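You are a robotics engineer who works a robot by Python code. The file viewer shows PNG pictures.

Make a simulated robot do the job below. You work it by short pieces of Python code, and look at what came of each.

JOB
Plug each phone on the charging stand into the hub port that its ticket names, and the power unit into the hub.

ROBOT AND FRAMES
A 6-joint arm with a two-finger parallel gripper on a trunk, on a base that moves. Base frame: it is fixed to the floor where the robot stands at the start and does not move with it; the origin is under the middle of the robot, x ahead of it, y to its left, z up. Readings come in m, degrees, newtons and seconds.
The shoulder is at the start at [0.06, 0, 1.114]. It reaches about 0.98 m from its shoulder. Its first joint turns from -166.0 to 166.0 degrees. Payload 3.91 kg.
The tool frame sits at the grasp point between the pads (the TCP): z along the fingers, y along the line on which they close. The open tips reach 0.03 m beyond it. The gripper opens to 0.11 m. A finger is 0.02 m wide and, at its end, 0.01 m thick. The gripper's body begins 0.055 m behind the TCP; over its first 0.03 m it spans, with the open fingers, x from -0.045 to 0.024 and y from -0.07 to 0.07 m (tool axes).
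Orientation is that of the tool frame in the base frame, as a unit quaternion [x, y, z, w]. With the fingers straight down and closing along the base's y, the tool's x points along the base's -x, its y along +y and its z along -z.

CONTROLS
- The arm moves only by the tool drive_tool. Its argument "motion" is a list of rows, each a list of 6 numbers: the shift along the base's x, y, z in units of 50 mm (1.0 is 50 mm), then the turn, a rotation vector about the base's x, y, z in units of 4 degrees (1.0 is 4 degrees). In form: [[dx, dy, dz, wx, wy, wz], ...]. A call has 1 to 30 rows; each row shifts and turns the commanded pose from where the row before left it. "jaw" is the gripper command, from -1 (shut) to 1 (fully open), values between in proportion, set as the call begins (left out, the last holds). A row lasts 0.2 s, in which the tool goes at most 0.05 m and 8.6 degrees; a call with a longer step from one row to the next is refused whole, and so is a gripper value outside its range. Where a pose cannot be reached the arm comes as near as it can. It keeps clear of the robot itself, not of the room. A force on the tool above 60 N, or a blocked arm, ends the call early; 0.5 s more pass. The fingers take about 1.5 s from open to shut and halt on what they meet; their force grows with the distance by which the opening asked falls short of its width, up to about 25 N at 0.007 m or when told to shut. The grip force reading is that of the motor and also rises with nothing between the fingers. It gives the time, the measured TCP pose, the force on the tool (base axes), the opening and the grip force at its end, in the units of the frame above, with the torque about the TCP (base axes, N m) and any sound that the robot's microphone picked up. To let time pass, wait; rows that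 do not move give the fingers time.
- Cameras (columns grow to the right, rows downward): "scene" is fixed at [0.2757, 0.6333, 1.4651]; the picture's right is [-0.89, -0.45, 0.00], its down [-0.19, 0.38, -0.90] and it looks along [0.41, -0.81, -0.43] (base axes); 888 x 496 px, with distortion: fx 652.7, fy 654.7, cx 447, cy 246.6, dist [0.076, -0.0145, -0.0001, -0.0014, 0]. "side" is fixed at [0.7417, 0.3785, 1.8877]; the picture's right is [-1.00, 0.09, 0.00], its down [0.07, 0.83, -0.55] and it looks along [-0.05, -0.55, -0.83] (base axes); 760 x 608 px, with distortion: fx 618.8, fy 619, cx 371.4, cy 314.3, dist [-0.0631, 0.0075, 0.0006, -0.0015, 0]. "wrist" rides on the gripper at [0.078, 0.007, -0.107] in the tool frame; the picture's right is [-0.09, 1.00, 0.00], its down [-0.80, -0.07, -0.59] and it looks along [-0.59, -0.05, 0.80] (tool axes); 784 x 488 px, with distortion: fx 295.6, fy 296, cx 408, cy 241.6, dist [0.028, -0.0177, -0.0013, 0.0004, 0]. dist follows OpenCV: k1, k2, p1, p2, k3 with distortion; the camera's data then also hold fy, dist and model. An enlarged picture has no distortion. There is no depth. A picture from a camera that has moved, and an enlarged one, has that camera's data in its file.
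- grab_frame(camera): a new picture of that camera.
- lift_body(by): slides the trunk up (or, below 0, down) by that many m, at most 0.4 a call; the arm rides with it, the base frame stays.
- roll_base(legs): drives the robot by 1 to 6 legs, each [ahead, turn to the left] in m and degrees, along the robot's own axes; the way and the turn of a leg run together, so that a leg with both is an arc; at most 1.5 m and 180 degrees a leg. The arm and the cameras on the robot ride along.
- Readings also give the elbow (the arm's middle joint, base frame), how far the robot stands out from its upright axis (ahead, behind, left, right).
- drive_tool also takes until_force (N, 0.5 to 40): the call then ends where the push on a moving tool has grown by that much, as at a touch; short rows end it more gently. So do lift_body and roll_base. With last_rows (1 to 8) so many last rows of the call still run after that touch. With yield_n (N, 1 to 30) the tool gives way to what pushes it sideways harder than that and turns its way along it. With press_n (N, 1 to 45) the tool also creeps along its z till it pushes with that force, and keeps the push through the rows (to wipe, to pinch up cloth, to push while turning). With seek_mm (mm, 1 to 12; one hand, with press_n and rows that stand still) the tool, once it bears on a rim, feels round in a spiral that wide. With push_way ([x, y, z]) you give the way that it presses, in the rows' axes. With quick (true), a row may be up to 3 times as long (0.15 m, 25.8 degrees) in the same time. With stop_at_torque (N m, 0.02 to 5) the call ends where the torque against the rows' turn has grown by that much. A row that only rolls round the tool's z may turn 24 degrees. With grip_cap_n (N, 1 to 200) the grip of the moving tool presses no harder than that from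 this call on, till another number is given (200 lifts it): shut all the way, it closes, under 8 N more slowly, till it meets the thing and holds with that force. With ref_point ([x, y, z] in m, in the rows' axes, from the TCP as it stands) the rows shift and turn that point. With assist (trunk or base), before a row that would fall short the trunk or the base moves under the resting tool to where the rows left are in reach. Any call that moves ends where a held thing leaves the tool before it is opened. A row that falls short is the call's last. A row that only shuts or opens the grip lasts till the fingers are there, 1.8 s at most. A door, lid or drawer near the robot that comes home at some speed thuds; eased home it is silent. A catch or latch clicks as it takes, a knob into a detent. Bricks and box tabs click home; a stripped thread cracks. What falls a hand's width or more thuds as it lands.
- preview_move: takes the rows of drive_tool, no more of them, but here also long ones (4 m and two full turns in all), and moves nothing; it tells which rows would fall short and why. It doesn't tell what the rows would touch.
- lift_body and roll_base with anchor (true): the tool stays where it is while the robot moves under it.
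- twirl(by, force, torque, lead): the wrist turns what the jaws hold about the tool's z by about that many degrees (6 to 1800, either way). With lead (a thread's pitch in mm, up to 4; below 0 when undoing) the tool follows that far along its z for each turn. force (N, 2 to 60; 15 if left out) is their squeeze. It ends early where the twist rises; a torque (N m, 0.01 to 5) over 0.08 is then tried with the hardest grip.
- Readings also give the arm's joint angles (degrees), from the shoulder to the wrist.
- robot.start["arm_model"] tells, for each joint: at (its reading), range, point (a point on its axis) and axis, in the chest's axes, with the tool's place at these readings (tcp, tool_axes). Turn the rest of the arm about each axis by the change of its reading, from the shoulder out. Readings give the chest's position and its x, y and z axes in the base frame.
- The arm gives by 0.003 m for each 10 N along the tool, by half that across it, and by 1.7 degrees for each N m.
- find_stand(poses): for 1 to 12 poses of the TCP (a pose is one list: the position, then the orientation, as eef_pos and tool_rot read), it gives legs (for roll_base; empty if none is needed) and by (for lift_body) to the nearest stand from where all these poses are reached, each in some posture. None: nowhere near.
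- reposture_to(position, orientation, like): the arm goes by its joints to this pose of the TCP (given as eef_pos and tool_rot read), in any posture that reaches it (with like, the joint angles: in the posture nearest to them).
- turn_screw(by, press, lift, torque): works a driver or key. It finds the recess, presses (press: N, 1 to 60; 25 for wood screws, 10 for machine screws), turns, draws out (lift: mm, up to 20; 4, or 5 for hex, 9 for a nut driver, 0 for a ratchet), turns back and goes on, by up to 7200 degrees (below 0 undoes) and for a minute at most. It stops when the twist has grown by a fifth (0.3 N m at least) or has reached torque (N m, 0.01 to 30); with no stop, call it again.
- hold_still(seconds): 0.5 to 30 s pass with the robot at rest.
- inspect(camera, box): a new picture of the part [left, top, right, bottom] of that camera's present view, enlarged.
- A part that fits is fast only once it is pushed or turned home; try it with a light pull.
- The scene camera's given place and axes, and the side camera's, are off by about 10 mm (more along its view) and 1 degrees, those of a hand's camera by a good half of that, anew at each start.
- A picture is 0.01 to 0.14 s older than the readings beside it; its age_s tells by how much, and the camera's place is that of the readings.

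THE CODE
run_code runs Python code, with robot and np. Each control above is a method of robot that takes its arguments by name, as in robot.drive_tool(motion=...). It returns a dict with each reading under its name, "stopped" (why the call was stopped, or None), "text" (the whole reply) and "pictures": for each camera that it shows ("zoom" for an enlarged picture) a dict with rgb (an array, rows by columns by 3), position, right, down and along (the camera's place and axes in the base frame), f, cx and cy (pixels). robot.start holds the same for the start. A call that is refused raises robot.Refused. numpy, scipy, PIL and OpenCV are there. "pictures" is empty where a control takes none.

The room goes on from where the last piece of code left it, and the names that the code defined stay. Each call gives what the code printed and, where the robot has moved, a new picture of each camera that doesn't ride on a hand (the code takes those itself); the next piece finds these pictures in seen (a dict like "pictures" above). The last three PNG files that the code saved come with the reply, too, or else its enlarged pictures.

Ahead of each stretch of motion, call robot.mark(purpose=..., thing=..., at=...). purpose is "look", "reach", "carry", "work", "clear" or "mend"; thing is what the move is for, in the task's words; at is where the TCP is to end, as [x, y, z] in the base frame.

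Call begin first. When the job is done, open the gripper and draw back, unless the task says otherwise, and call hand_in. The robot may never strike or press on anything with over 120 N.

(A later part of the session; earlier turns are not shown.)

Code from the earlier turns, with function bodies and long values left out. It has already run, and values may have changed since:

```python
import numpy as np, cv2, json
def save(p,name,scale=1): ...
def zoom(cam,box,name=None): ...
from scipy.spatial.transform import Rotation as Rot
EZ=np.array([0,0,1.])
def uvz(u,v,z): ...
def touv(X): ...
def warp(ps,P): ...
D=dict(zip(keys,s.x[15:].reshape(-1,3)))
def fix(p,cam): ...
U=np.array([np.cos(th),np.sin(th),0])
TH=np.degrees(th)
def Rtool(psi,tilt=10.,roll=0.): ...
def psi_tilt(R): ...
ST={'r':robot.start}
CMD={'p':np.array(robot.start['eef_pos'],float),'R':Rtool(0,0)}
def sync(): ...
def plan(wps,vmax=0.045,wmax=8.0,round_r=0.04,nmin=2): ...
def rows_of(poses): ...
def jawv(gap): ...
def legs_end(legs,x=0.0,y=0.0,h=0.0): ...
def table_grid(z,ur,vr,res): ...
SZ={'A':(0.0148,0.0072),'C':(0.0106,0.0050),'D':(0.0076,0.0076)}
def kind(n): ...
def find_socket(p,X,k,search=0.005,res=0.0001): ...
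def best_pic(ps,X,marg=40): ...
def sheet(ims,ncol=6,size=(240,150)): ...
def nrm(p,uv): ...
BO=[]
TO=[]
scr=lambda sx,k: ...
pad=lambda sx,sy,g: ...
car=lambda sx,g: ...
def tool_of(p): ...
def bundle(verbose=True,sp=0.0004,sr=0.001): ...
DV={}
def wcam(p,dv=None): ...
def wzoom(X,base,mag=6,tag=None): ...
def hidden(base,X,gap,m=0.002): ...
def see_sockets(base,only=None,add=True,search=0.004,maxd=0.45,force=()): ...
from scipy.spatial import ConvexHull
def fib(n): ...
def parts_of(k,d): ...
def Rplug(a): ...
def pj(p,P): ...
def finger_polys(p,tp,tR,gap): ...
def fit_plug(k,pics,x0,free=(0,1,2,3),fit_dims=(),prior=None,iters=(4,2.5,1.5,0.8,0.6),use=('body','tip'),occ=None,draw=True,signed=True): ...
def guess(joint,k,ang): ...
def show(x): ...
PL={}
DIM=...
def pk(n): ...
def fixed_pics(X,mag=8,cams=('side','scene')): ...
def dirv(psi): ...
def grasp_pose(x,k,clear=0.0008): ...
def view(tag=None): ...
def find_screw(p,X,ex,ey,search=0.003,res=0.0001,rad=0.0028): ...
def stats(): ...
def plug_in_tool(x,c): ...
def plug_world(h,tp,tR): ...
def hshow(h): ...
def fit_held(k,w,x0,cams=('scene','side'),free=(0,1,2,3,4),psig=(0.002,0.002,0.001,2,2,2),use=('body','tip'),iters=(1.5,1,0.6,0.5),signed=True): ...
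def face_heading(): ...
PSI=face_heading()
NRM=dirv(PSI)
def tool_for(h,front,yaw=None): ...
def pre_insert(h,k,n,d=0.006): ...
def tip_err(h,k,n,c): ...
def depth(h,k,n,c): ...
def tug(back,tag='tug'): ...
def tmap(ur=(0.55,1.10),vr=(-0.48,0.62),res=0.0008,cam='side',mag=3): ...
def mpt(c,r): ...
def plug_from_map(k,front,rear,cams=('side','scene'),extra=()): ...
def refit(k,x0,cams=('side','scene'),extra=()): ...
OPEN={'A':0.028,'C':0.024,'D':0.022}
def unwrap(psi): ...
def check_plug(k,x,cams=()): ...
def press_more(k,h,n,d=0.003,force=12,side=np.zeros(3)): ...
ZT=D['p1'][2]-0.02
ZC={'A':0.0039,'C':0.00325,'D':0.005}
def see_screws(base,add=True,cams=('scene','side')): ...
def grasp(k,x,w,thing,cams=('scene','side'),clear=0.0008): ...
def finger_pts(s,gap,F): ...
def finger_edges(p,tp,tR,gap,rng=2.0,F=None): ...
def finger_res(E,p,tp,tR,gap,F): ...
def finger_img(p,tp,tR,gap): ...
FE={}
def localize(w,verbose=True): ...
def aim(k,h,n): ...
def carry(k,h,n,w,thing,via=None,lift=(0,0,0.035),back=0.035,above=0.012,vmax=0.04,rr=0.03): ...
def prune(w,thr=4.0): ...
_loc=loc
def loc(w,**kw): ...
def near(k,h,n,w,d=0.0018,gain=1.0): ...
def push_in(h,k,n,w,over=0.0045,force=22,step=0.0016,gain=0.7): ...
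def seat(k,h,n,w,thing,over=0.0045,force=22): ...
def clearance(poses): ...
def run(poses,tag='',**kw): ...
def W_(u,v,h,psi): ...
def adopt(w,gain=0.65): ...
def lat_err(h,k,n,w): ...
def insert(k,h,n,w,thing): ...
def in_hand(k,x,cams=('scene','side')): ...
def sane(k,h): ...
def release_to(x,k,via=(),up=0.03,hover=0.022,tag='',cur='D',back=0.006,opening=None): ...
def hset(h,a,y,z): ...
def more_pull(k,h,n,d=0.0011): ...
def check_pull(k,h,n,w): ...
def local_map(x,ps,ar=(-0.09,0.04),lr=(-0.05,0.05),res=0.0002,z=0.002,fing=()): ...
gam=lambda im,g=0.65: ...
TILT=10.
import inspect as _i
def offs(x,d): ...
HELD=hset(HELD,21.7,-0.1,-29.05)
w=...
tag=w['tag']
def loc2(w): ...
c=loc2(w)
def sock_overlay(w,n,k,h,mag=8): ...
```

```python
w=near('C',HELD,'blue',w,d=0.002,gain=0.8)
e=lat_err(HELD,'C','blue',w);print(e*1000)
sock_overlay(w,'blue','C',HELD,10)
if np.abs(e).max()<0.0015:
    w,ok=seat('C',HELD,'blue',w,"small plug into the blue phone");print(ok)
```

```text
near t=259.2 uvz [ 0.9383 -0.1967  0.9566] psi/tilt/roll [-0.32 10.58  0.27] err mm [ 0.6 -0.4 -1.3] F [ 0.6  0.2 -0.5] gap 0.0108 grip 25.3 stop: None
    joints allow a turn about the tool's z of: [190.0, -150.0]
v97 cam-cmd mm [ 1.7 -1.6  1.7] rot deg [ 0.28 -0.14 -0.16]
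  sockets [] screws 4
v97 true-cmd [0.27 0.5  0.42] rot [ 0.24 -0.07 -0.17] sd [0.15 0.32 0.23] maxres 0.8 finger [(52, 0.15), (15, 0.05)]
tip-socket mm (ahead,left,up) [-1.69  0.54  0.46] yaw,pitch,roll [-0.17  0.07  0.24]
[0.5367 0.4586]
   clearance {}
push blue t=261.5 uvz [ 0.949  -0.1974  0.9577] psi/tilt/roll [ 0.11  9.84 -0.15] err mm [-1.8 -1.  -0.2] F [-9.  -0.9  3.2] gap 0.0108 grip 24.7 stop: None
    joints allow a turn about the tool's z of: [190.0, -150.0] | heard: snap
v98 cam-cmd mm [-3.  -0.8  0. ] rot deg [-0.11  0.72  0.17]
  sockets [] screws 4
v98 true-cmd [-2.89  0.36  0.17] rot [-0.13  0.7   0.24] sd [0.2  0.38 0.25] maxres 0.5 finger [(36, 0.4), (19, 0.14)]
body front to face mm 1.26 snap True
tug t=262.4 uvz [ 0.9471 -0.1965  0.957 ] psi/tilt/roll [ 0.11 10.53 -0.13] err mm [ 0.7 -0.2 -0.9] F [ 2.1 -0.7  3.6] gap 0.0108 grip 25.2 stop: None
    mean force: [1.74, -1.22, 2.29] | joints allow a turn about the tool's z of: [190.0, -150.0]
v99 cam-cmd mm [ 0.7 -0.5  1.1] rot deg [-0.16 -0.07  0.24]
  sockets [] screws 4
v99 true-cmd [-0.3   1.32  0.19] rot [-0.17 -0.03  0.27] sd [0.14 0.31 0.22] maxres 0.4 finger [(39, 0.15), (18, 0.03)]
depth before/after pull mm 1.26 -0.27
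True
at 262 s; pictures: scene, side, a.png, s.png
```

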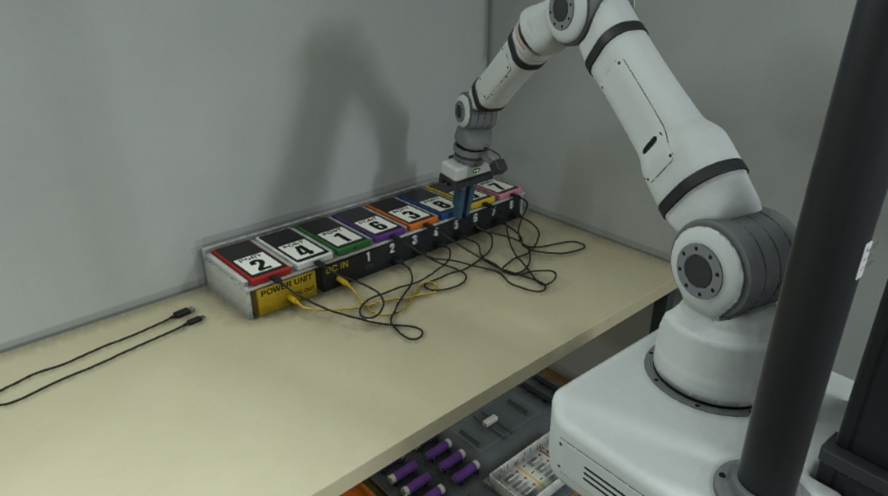

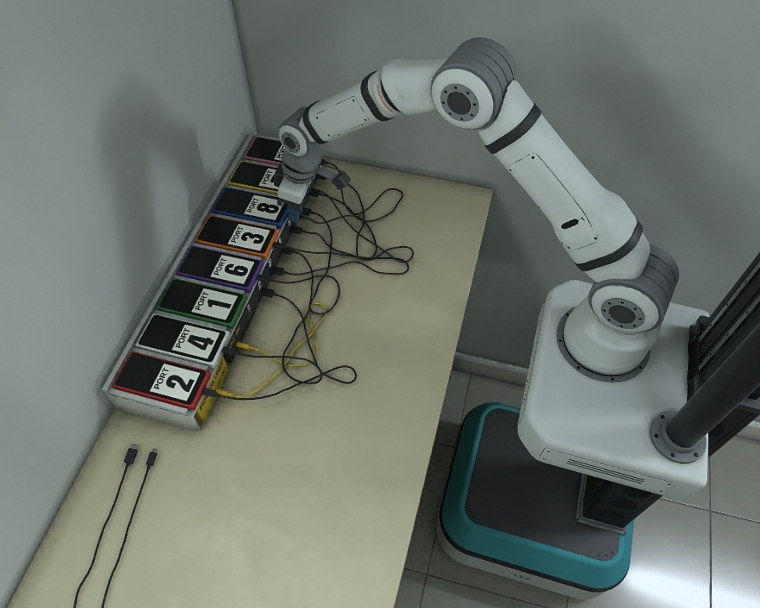

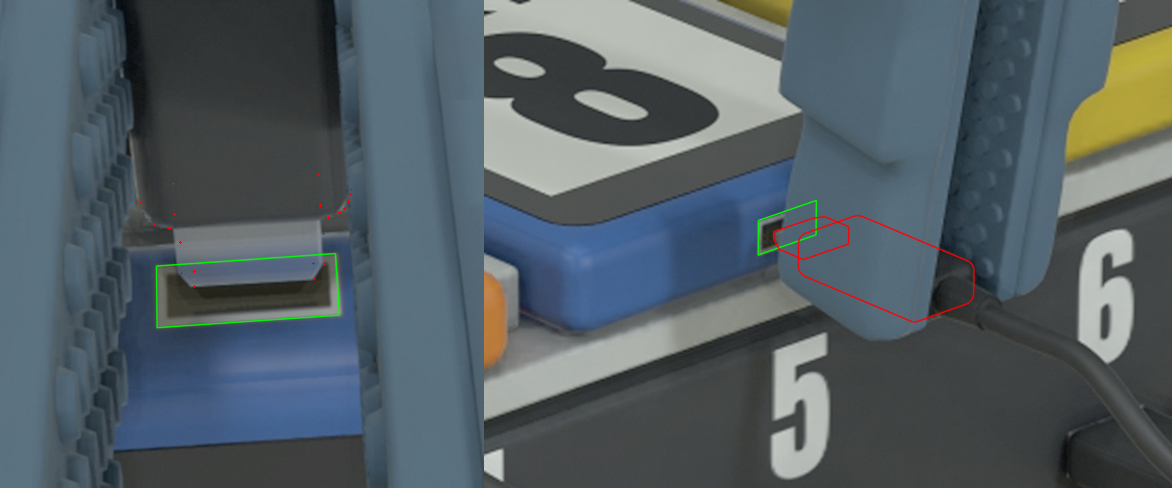

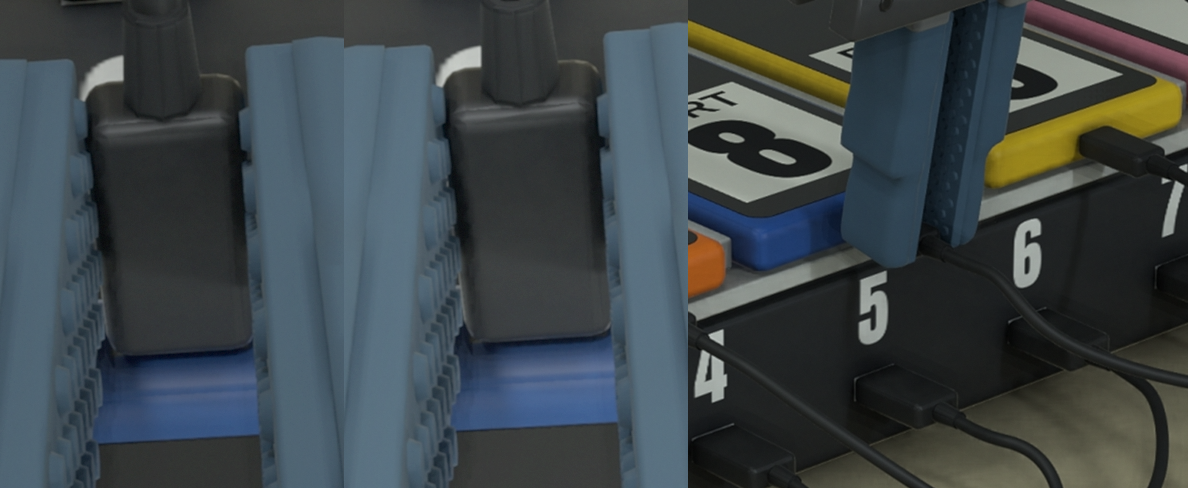

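```python
m=tmap((0.55,1.17),(-0.10,0.85),res=0.0008)
save(gam(m),'m.png')
xa,oa=refit('A',PL['k1a']);xc,oc=refit('C',PL['k1c'])
save(np.vstack([oa['img'],oc['img']]),'f.png')
print(touv(np.r_[ST['r']['robot x, y, heading'][:2],0]))
print({k:v for k,v in robot.start.items() if k not in('pictures','text')})
```

```text
plug [  1.0712   0.3451   0.8628 -83.0054   0.       0.    ] edges [105, 98] inl 0.78
plug [  1.0328   0.3406   0.8636 -82.9077   0.       0.    ] edges [90, 84] inl 0.99
[ 0.2535 -0.035   0.    ]
{'stopped': None, 'time': 0.0, 'eef_pos': [0.2147, -0.4116, 1.1882], 'tool_rot': [0.0, 1.0, 0.0, 0.0], 'contact_force': [-0.4, 0.0, -1.2], 'torque': [-0.01, 0.02, 0.02], 'finger_gap': 0.1097, 'grip_force': 0.1, 'joint angles': [69.5, 6.8, 0.0, 106.8, 0.0, 66.3, -69.5], 'elbow': [0.0906, -0.0814, 1.503], 'trunk travel left (down, up)': [-0.539, 0.071], 'robot x, y, heading': [0.0028, 0.0, 0.1], 'stands out': [0.264, 0.26, 0.263, 0.481], 'chest position': [-0.0009, -0.0, 1.1135], 'chest axes': [[1.0, 0.0001, 0.0], [-0.0001, 1.0, 0.0], [0.0, 0.0, 1.0]], 'arm_model': {'at': [69.46, 6.82, 0.0, 106.84, 0.0, 66.33, -69.46], 'range': [[-164.0, 164.0], [-84.0, 118.0], [0.0, 0.0], [2.0, 147.0], [-164.0, 164.0], [-115.0, 115.0], [-172.0, 172.0]], 'point': [[0.06, 0.0, -0.1598], [0.06, 0.0, 0.0002], [0.065, -0.0133, 0.1193], [0.0898, -0.0796, 0.3928], [0.1332, -0.1954, 0.3799], [0.214, -0.4112, 0.2789], [0.214, -0.4112, 0.2089]], 'axis': [[0.0, 0.0, -1.0], [0.9364, 0.3508, 0.0], [0.0, 0.0, 0.0], [0.9364, 0.3508, 0.0], [0.3213, -0.8577, -0.4014], [0.9364, 0.3508, -0.0001], [0.0, -0.0001, -1.0]], 'slides': [False, False, False, False, False, False, False], 'tcp': [0.214, -0.4112, 0.0739], 'tool_axes': [[-1.0, 0.0, 0.0], [0.0, 1.0, -0.0001], [0.0, -0.0001, -1.0]]}}
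at 262 s; pictures: m.png, f.png
```

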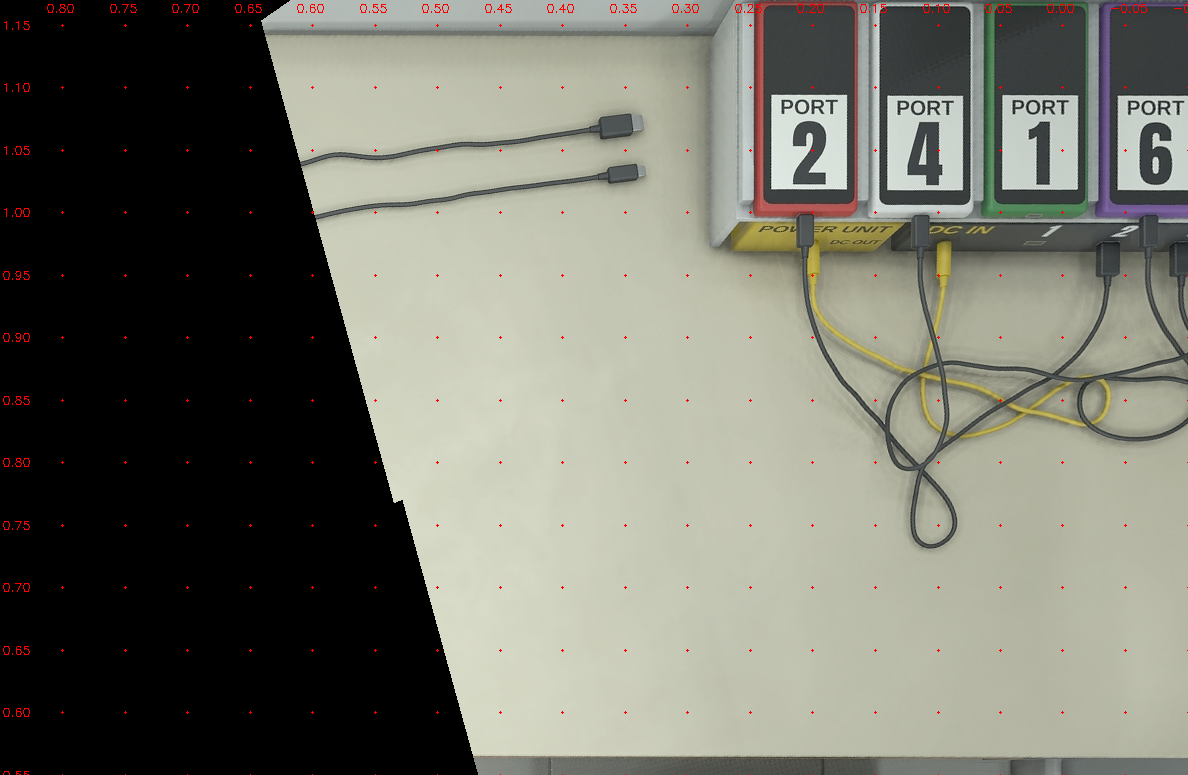

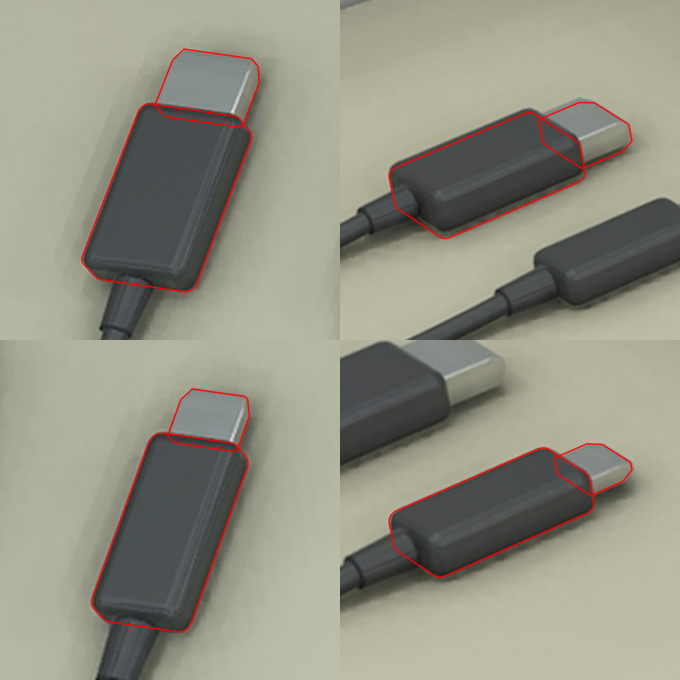

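```python
B=fix(robot.grab_frame(camera='side')['pictures']['side'],'side');B2=fix(robot.grab_frame(camera='scene')['pictures']['scene'],'scene')
ims=[]
for b_ in (B,B2):
    G=table_grid(0.0,(-0.6,1.0),(-0.7,1.0),0.0028);im=gam(warp([b_],G)).copy()
    for u in np.arange(-0.6,1.0,0.2):
        for v in np.arange(-0.6,1.0,0.2):
            pt=(int((1.0-v)/0.0028),int((1.0-u)/0.0028));cv2.circle(im,pt,2,(255,0,0),-1)
        cv2.putText(im,'%.1f'%u,(2,int((1.0-u)/0.0028)),0,0.4,(255,0,0),1)
    for v in np.arange(-0.6,1.0,0.2): cv2.putText(im,'%.1f'%v,(int((1.0-v)/0.0028)-10,12),0,0.4,(255,0,0),1)
    ims.append(im)
save(np.hstack(ims),'m.png')
def P7(p,psi): return list(map(float,p))+list(map(float,Rot.from_matrix(Rtool(psi,TILT)).as_quat()))
xa[2]=ZT+ZC['A']
ps_=[P7(grasp_pose(xa,'A'),xa[3]),P7(grasp_pose(xc,'C'),xc[3]),P7(D['p1']-NRM*0.019+[0,0,0.0285],PSI),P7(D['green']-NRM*0.019+[0,0,0.0285],PSI)]
print(robot.find_stand(poses=ps_)['text'])
print(clearance([(grasp_pose(xa,'A'),Rtool(xa[3],TILT))]))
save(gam(zoom('scene',[300,330,620,496])['rgb']),'z.png')
```

```text
legs: None
by: None
{'right_wall': np.float64(0.784), 'back_wall': np.float64(0.017), 'over_phones': np.float64(8.062)}
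at 262 s; pictures: scene, side, m.png, z.png
```

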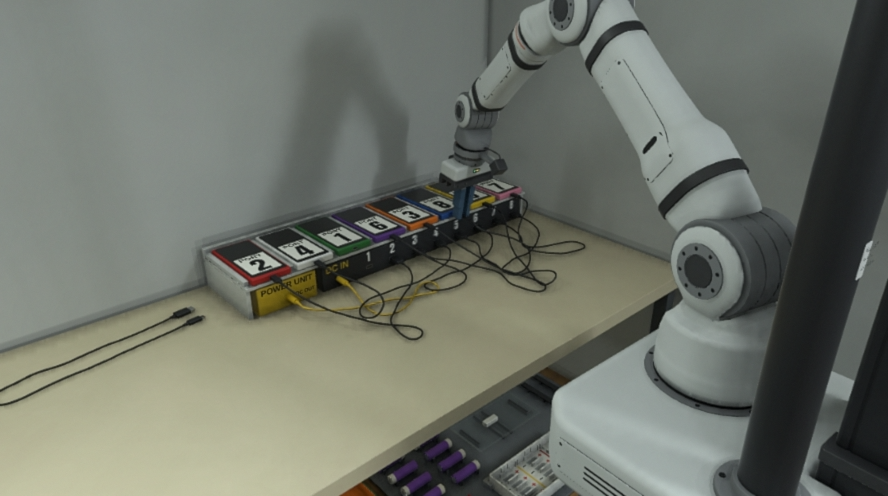

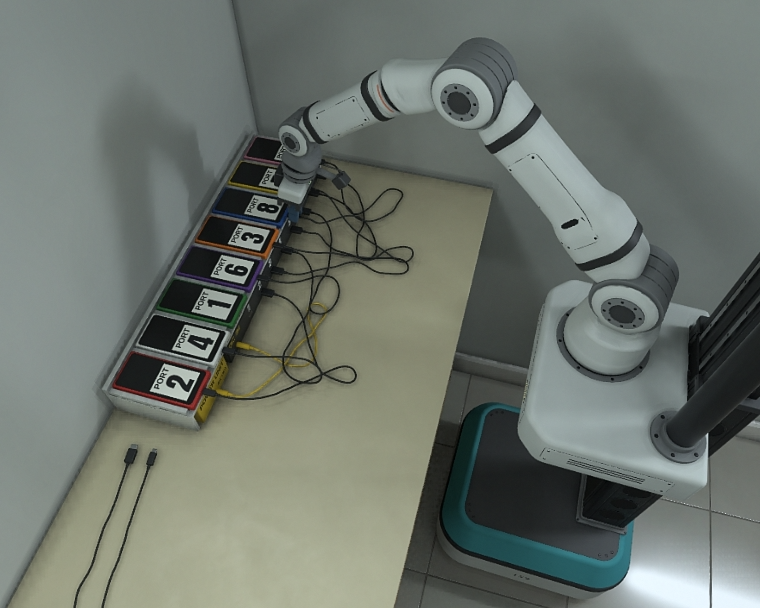

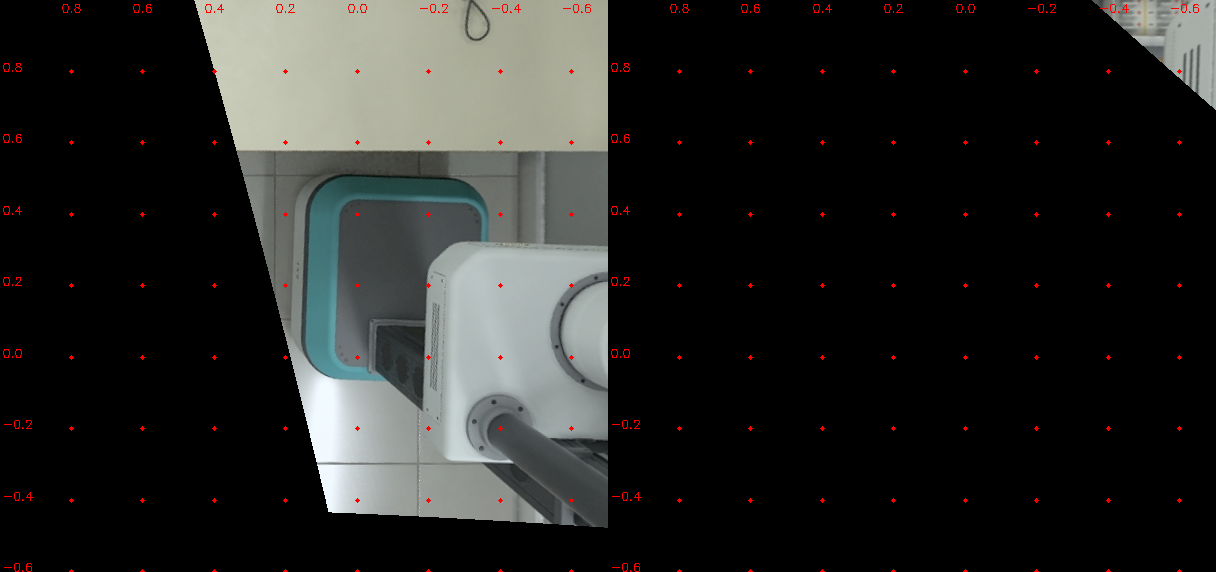

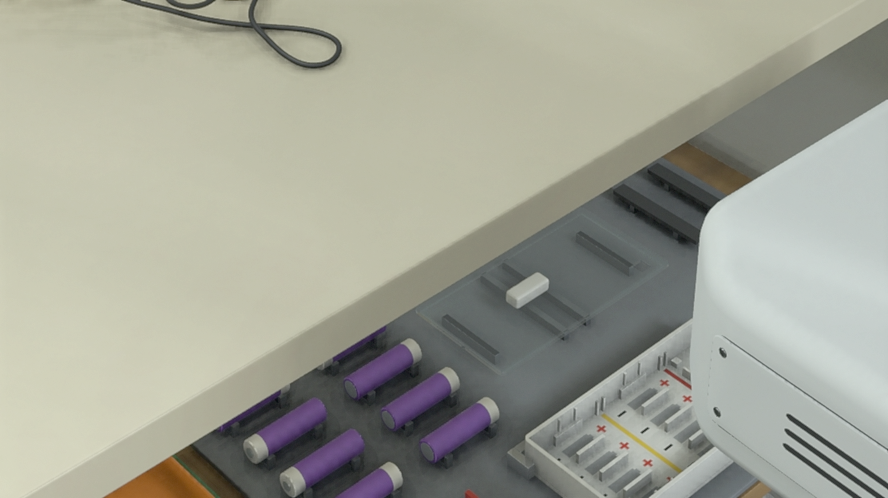

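```python
bx,by,bh=ST['r']['robot x, y, heading']
def endpose(legs):
    x_,y_,h_=legs_end(legs,bx,by,np.radians(bh));return np.round(np.r_[touv(np.array([x_,y_,0]))[:2],h_-TH],3)
for name,pp in [('A',[ps_[0]]),('C',[ps_[1]]),('C,green',[ps_[1],ps_[3]]),('A high',[P7(grasp_pose(xa,'A')+[0,0,0.05],xa[3])]),('near',[P7(uvz(1.0,0.345,0.9),xa[3])])]:
    r_=robot.find_stand(poses=pp);print(name,r_['text'].replace('\n',' | '),endpose(r_['legs']) if r_.get('legs') else '')
am=robot.start['arm_model'];Pn=np.array(am['point'])
L1=np.linalg.norm(Pn[3]-Pn[1]);L2=np.linalg.norm(Pn[5]-Pn[3]);print(L1,L2,L1+L2)
def wrist_d(p,R,su,sv,sz=1.113):
    wp=touv(p-R[:,2]*0.205);return np.linalg.norm(wp-np.array([su,sv,sz]))
for su,sv in [(0.313,0.3),(0.33,0.3),(0.345,0.3),(0.33,0.22),(0.33,0.36)]:
    print(su,sv,[round(wrist_d(np.array(q[:3]),Rot.from_quat(q[3:]).as_matrix(),su,sv),3) for q in ps_])
# how far does the preview reach from here?
p0=CMD['p'];R0=CMD['R']
for d in (0.74,0.75,0.76,0.77,0.78,0.79):
    wp=uvz(0.313+d,-0.035,1.094);R1=Rtool(TH-83,TILT);p1=wp+R1[:,2]*0.205
    mid=(uvz(0.8,-0.1,1.0),Rtool(TH-40,TILT))
    t=robot.preview_move(motion=rows_of([mid,(p1,R1)]))['text'];print(d,t[:200])
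```

```text
A legs: None | by: None 
C legs: [[0.0, -90.0], [-0.375, 0.0], [0.0, 90.0]] | by: 0.0 [ 0.264  0.34  -1.6  ]
C,green legs: [[0.0, -90.0], [-0.3, 0.0], [0.0, 90.0]] | by: 0.0 [ 0.262  0.265 -1.6  ]
A high legs: None | by: None 
near legs: [[0.0, -90.0], [-0.375, 0.0], [0.0, 90.0]] | by: 0.0 [ 0.264  0.34  -1.6  ]
0.40169510825998367 0.3719642590357305 0.7736593672957142
0.313 0.3 [np.float64(0.758), np.float64(0.72), np.float64(0.658), np.float64(0.649)]
0.33 0.3 [np.float64(0.741), np.float64(0.703), np.float64(0.643), np.float64(0.633)]
0.345 0.3 [np.float64(0.727), np.float64(0.688), np.float64(0.629), np.float64(0.619)]
0.33 0.22 [np.float64(0.756), np.float64(0.718), np.float64(0.614), np.float64(0.607)]
0.33 0.36 [np.float64(0.736), np.float64(0.697), np.float64(0.67), np.float64(0.658)]
0.74 every row is in reach
0.75 every row is in reach
0.76 every row is in reach
0.77 every row is in reach
0.78 would fall short: row 2 (row 2: the arm is stretched; short by 0.007 m and 1.0 degrees; no clear posture reaches the last pose from here; it does with the base 0.1 m ahead and 0.0 to the left; it does
0.79 would fall short: row 2 (row 2: the arm is stretched; short by 0.017 m and 2.0 degrees; no clear posture reaches the last pose from here; it does with the base 0.1 m ahead and 0.0 to the left; it does
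at 262 s; pictures: scene, side
```

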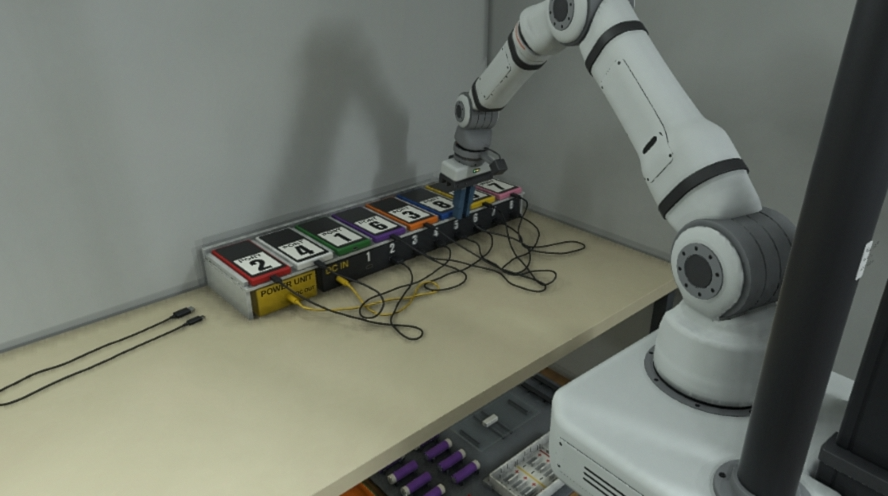

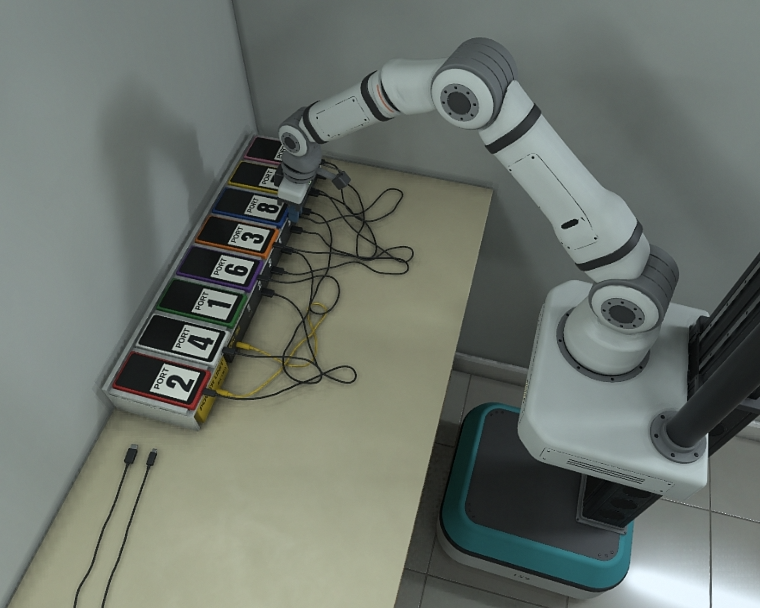

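```python
def foot(legs,u,v,h):
    out=[];h=np.radians(h)
    for d,t in legs:
        for s_ in np.linspace(0,1,40)[1:]:
            x_,y_,h_=legs_end([[d*s_,t*s_]],u,v,h);e_=0.159*(abs(np.cos(np.radians(h_)))+abs(np.sin(np.radians(h_))))+0.105
            out.append((x_,y_,h_,e_))
        u,v,h=x_,y_,np.radians(h_)
    o=np.array(out);return dict(end=np.round(o[-1,:3],3),front=round((o[:,0]+o[:,3]).max(),3),right=round((o[:,1]-o[:,3]).min(),3),rear=round((o[:,0]-o[:,3]).min(),3),left=round((o[:,1]+o[:,3]).max(),3))
u0,v0=touv(np.array([bx,by,0]))[:2];h0=bh-TH
for legs in ([[-0.165,91.6],[0.32,0],[0.195,-90]],[[-0.15,81.6],[0.30,0],[0.175,-80]],[[-0.16,76.6],[0.31,0],[0.16,-75]],[[-0.18,71.6],[0.32,0],[0.14,-70]],[[-0.15,86.6],[0.31,0],[0.17,-85]]):
    print(legs,foot(legs,u0,v0,h0))
```

```text
[[-0.165, 91.6], [0.32, 0], [0.195, -90]] {'end': array([0.272, 0.306, 0.   ]), 'front': np.float64(0.539), 'right': np.float64(-0.412), 'rear': np.float64(-0.161), 'left': np.float64(0.612)}
[[-0.15, 81.6], [0.3, 0], [0.175, -80]] {'end': array([0.322, 0.277, 0.   ]), 'front': np.float64(0.59), 'right': np.float64(-0.413), 'rear': np.float64(-0.163), 'left': np.float64(0.582)}
[[-0.16, 76.6], [0.31, 0], [0.16, -75]] {'end': array([ 0.333,  0.266, -0.   ]), 'front': np.float64(0.601), 'right': np.float64(-0.423), 'rear': np.float64(-0.176), 'left': np.float64(0.572)}
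[[-0.18, 71.6], [0.32, 0], [0.14, -70]] {'end': array([0.331, 0.246, 0.   ]), 'front': np.float64(0.601), 'right': np.float64(-0.439), 'rear': np.float64(-0.198), 'left': np.float64(0.553)}
[[-0.15, 86.6], [0.31, 0], [0.17, -85]] {'end': array([ 0.293,  0.288, -0.   ]), 'front': np.float64(0.563), 'right': np.float64(-0.409), 'rear': np.float64(-0.158), 'left': np.float64(0.595)}
at 262 s; pictures: none, as the robot has not moved
```

```python
p0=CMD['p'].copy();a0=unwrap(psi_tilt(CMD['R'])[0])
poses=plan([(p0+[0,0,0.035]-NRM*0.008,a0,TILT),W_(0.76,-0.21,0.18,-55)],round_r=0.03)
print(len(poses),robot.preview_move(motion=rows_of(poses))['text'])
robot.mark(purpose='clear',thing="plug just seated in the blue phone",at=poses[-1][0].tolist())
run([(CMD['p'],CMD['R'])],'open',jaw=jawv(OPEN['C']))
r=run(poses,'retract',jaw=jawv(OPEN['A']))
assert not r['stopped']
robot.mark(purpose='reach',thing="wide plug of the green phone's cable",at=grasp_pose(xa,'A').tolist())
r=robot.roll_base(legs=[[-0.165,91.6]]);ST['r']=r;sync();print(r['text'])
bx,by,bh=r['robot x, y, heading'];print(touv(np.array([bx,by,0])),bh-TH)
wp=robot.grab_frame(camera='wrist')['pictures']['wrist']
G=table_grid(0.0,(-0.6,1.0),(-0.6,1.3),0.003);im=gam(warp([wp],G)).copy()
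for u in np.arange(-0.6,1.0,0.2):
    for v in np.arange(-0.6,1.3,0.2): cv2.circle(im,(int((1.3-v)/0.003),int((1.0-u)/0.003)),2,(255,0,0),-1)
    cv2.putText(im,'%.1f'%u,(2,int((1.0-u)/0.003)),0,0.4,(255,0,0),1)
for v in np.arange(-0.6,1.3,0.2): cv2.putText(im,'%.1f'%v,(int((1.3-v)/0.003)-10,12),0,0.4,(255,0,0),1)
save(im,'m.png');save(gam(wp['rgb']),'w.png')
```

```text
10 every row is in reach
open t=263.2 uvz [ 0.9461 -0.1965  0.9562] psi/tilt/roll [ 0.11 10.53 -0.13] err mm [-0.3 -0.1 -1.7] F [0.5 0.3 0.3] gap 0.0236 grip 0.1 stop: None
    mean force: [0.79, -0.54, 1.31] | joints allow a turn about the tool's z of: [190.0, -150.0]
   clearance {}
retract t=265.8 uvz [ 0.7595 -0.2089  1.0378] psi/tilt/roll [-54.94   9.78  -0.2 ] err mm [-0.5  1.1 -2.2] F [ 0.6 -0.7 -0.8] gap 0.0281 grip 0.1 stop: None
    joints allow a turn about the tool's z of: [130.0, -210.0]
time: 270.6
eef_pos: [0.4581, 0.2203, 1.0381]
tool_rot: [-0.121, 0.989, 0.01, 0.084]
contact_force: [0.3, 0.5, 0.3]
torque: [0.04, 0.02, 0.0]
finger_gap: 0.0281
grip_force: 0.1
joint angles: [16.7, 18.9, 0.0, 117.1, -9.8, 36.5, 43.8]
elbow: [0.2426, -0.0063, 1.4796]
trunk travel left (down, up): [-0.539, 0.071]
robot x, y, heading: [0.1123, -0.1892, 67.0]
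stands out: [0.565, 0.26, 0.263, 0.263]
chest position: [0.1125, -0.189, 1.1141]
chest axes: [[0.3931, 0.9195, -0.0005], [-0.9195, 0.3931, -0.0001], [0.0001, 0.0004, 1.0]]
[ 0.1734 -0.1355  0.    ] 88.3
at 271 s; pictures: scene, side, m.png, w.png
```

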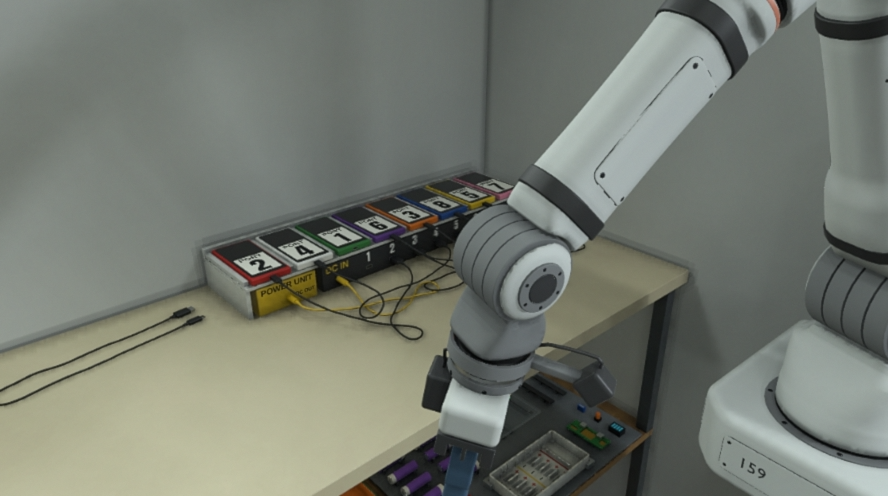

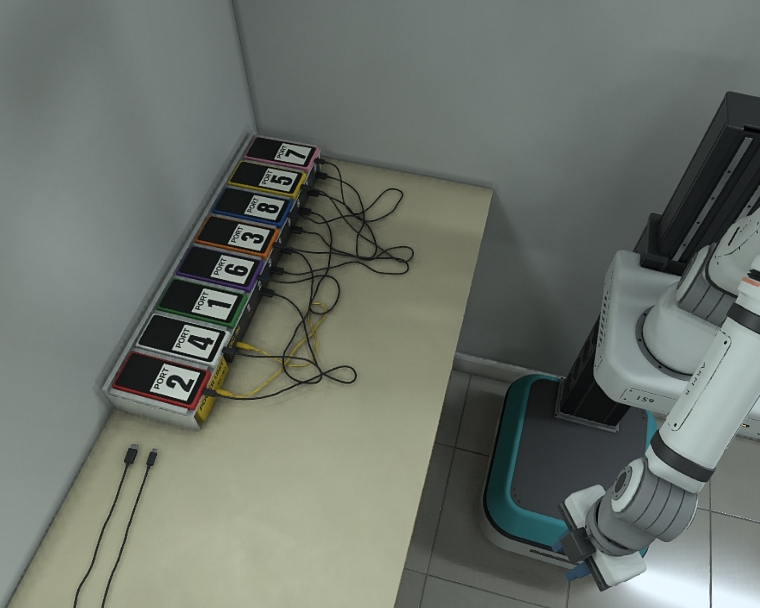

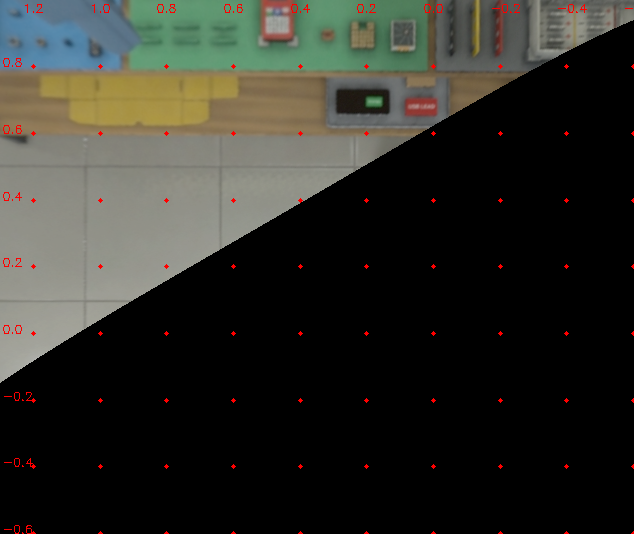

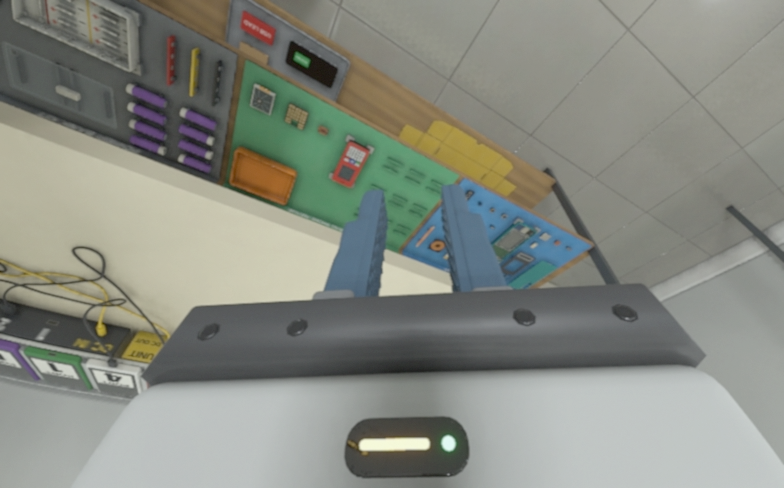

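```python
u0,v0=touv(np.array([bx,by,0]))[:2];h0=bh-TH
legs=[[0.355,5.0],[0.135,-93.3]];print(foot(legs,u0,v0,h0))
r=robot.roll_base(legs=legs);ST['r']=r;sync();print(r['text'])
bx,by,bh=r['robot x, y, heading'];print(touv(np.array([bx,by,0])),bh-TH)
ch=np.array(r['chest position']);ax=np.array(r['chest axes']);sh=touv(ch+0.06*ax[0]);print('shoulder',sh,[round(wrist_d(np.array(q[:3]),Rot.from_quat(q[3:]).as_matrix(),sh[0],sh[1],sh[2]),3) for q in ps_])
```

```text
{'end': array([0.251, 0.307, 0.   ]), 'front': np.float64(0.532), 'right': np.float64(-0.395), 'rear': np.float64(-0.143), 'left': np.float64(0.619)}
time: 278.3
eef_pos: [0.76, -0.1232, 1.0372]
tool_rot: [0.623, 0.778, -0.052, 0.066]
contact_force: [0.1, 0.2, -0.7]
torque: [0.01, 0.03, 0.0]
finger_gap: 0.0281
grip_force: 0.1
joint angles: [17.0, 19.0, 0.0, 116.9, -9.6, 36.6, 43.2]
elbow: [0.5397, 0.0961, 1.4833]
trunk travel left (down, up): [-0.539, 0.071]
robot x, y, heading: [0.3635, 0.2311, -24.2]
stands out: [0.565, 0.26, 0.263, 0.263]
chest position: [0.3608, 0.2333, 1.1136]
chest axes: [[0.911, -0.4124, 0.0001], [0.4124, 0.911, 0.0], [0.0, 0.0, 1.0]]
[0.2547 0.3474 0.    ] -2.8999999999999986
shoulder [0.3113 0.3452 1.1136] [np.float64(0.755), np.float64(0.717), np.float64(0.679), np.float64(0.668)]
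at 278 s; pictures: scene, side
```

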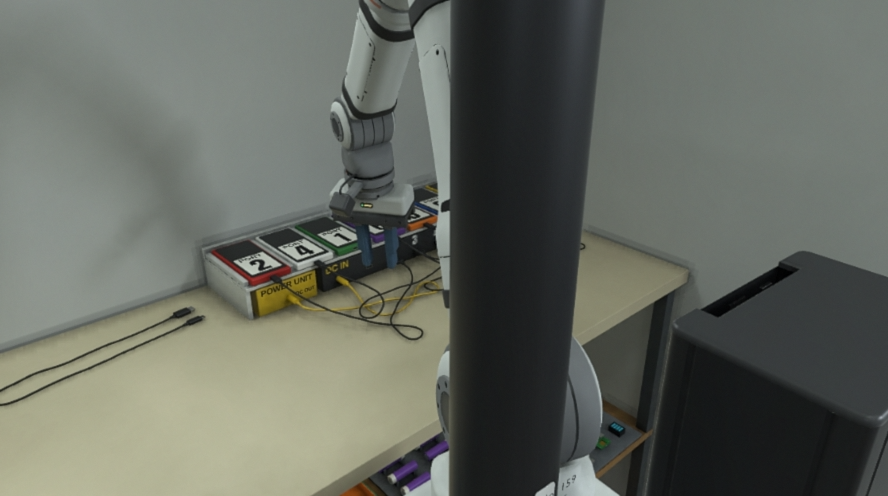

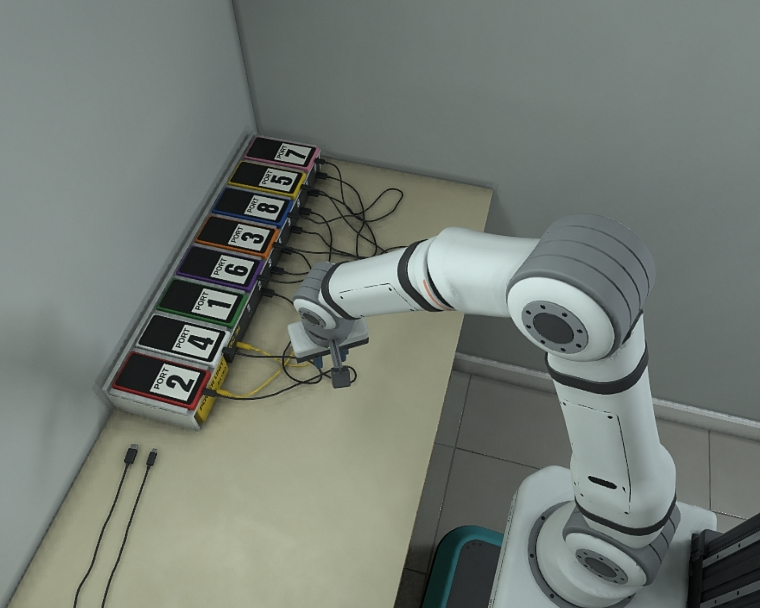

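```python
x0=xa.copy();x0[:3]+=uvz(0.0008,0,0.0008)
pics=fixed_pics(x0[:3]-0.01*dirv(x0[3]),8)
x,d_,o=fit_plug('A',pics,x0,free=(0,1,2,3),use=('body','tip'),iters=(1.2,0.8,0.5,0.4));print(show(x),o['info']);save(o['img'],'f.png')
x[2]=ZT+ZC['A']
g=grasp_pose(x,'A');psi=unwrap(x[3]);print(touv(g),psi-TH,touv(CMD['p']),psi_tilt(CMD['R'])[0]-TH)
poses=plan([W_(0.965,0.352,0.14,-78),(g+[0,0,0.045]-0.004*U,psi,TILT),(g+[0,0,0.022]-0.002*U,psi,TILT)],round_r=0.04,vmax=0.04)
t=robot.preview_move(motion=rows_of(poses))['text'];print(len(poses),t,clearance(poses))
t2=robot.preview_move(motion=rows_of(poses+[(g,Rtool(psi,TILT))]))['text'];print(t2)
assert 'every row' in t2
robot.mark(purpose='reach',thing="wide plug of the green phone's cable",at=g.tolist())
r=run(poses,'pre K1A')
w,x=check_plug('A',x)
```

```text
[  1.073    0.3452   0.8626 -83.1839   0.       0.    ] edges [102, 142] inl 0.88
[1.0706 0.365  0.8921] -83.18392992951976 [0.7528 0.1613 1.0372] -56.067090903575405
13 every row is in reach {'right_wall': np.float64(0.576), 'back_wall': np.float64(0.017), 'over_phones': np.float64(8.062)}
every row is in reach
   clearance {'back_wall': 0.017}
pre K1A t=281.5 uvz [1.0708 0.3639 0.9158] psi/tilt/roll [-83.15  10.24  -0.09] err mm [ 2.2 -1.1  1.7] F [ 0.3 -0.7 -0.3] gap 0.0281 grip 0.1 stop: None
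    joints allow a turn about the tool's z of: [80.0, -260.0]
v100 cam-cmd mm [ 1.8 -0.7  2.6] rot deg [-0.18  0.04 -0.03]
  sockets [] screws 0
v100 true-cmd [ 2.74 -0.75  1.7 ] rot [-0.21  0.05 -0.  ] sd [0.16 0.19 0.24] maxres 0.0 finger [(35, 0.06), (89, 0.06)]
was [  1.073    0.3452   0.8639 -83.1839   0.       0.    ] 
now [  1.0707   0.3452   0.8639 -83.117    0.       0.    ] edges [102] inl 0.92
at 281 s; pictures: scene, side, f.png, a.png
```

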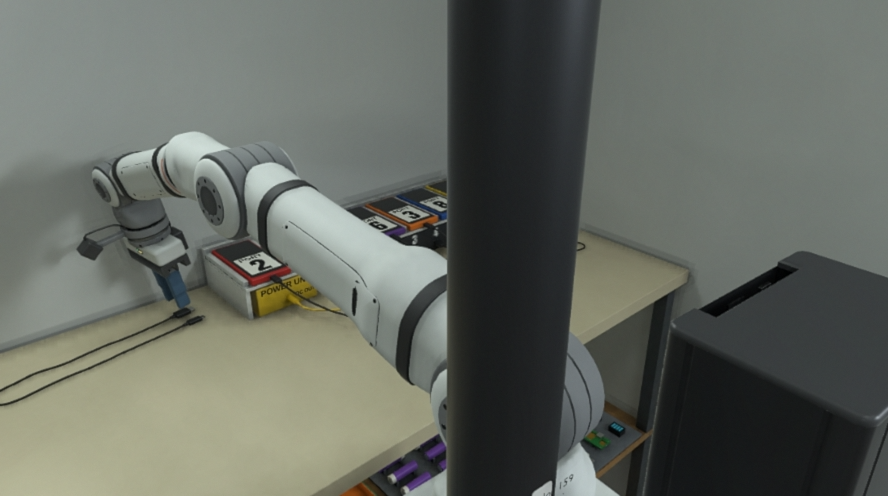

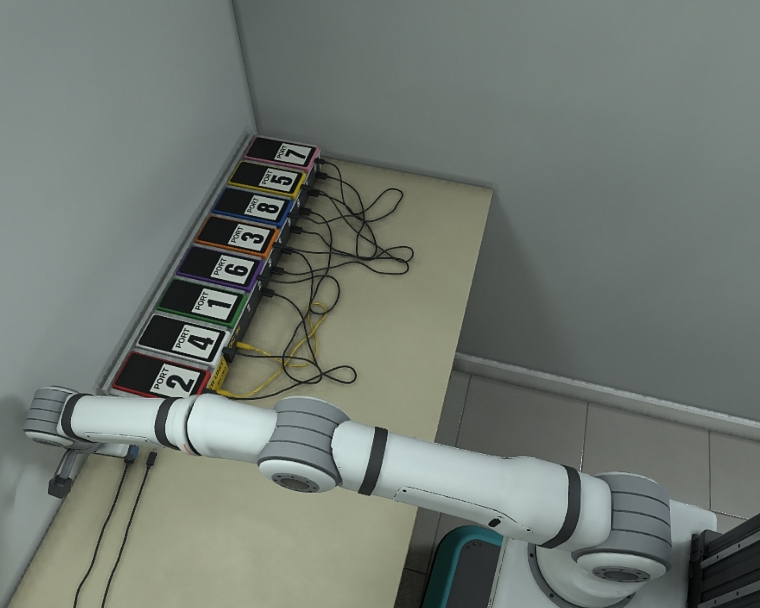

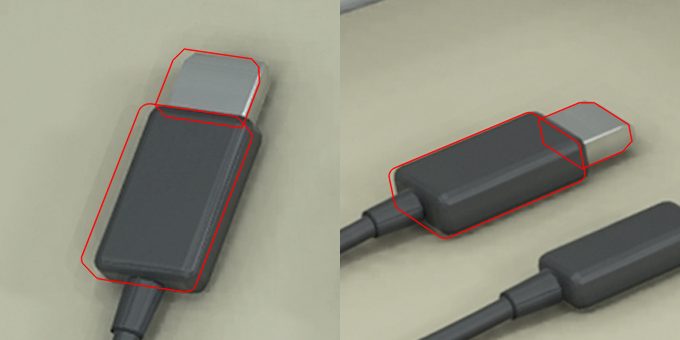

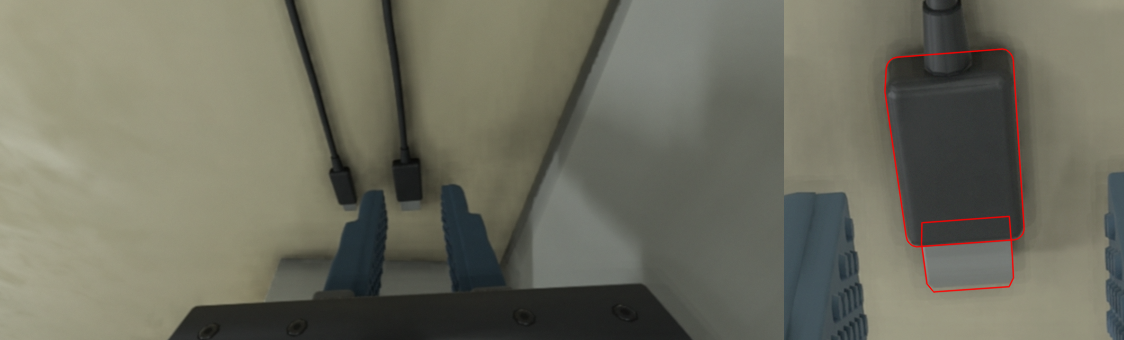

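```python
w,HELD=grasp('A',x,w,"wide plug of the green phone's cable",clear=0.0008);sane('A',HELD)
```

```text
down t=283.1 uvz [1.0677 0.3648 0.8924] psi/tilt/roll [-83.15  10.24  -0.09] err mm [-0.5 -0.3  0.3] F [-0.2 -0.3  1.2] gap 0.0281 grip 0.1 stop: None
    joints allow a turn about the tool's z of: [80.0, -260.0]
close t=283.9 uvz [1.0681 0.3647 0.8921] psi/tilt/roll [-83.15  10.24  -0.09] err mm [-0.2 -0.4 -0. ] F [0.  0.  0.4] gap 0.015 grip 25.0 stop: None
    mean force: [-0.06, 0.13, 0.57] | joints allow a turn about the tool's z of: [80.0, -260.0]
v101 cam-cmd mm [-1.5 -0.6  0.5] rot deg [-0.29  0.06  0.03]
  sockets [] screws 1
v101 true-cmd [0.32 0.46 0.06] rot [-0.23  0.07  0.01] sd [0.15 0.21 0.24] maxres 1.0 finger [(20, 0.01), (70, 0.16)]
finger clearance mm 0.84 expected in hand [ 20.32  -0.   -28.32  -0.    -0.22   0.09]
plug [  1.0708   0.3458   0.8639 -83.1656   0.       0.    ] in hand [ 19.75  -0.16 -28.32  -0.05  -0.22   0.09] edges [48] inl 0.90
at 284 s; pictures: scene, side, g.png
```

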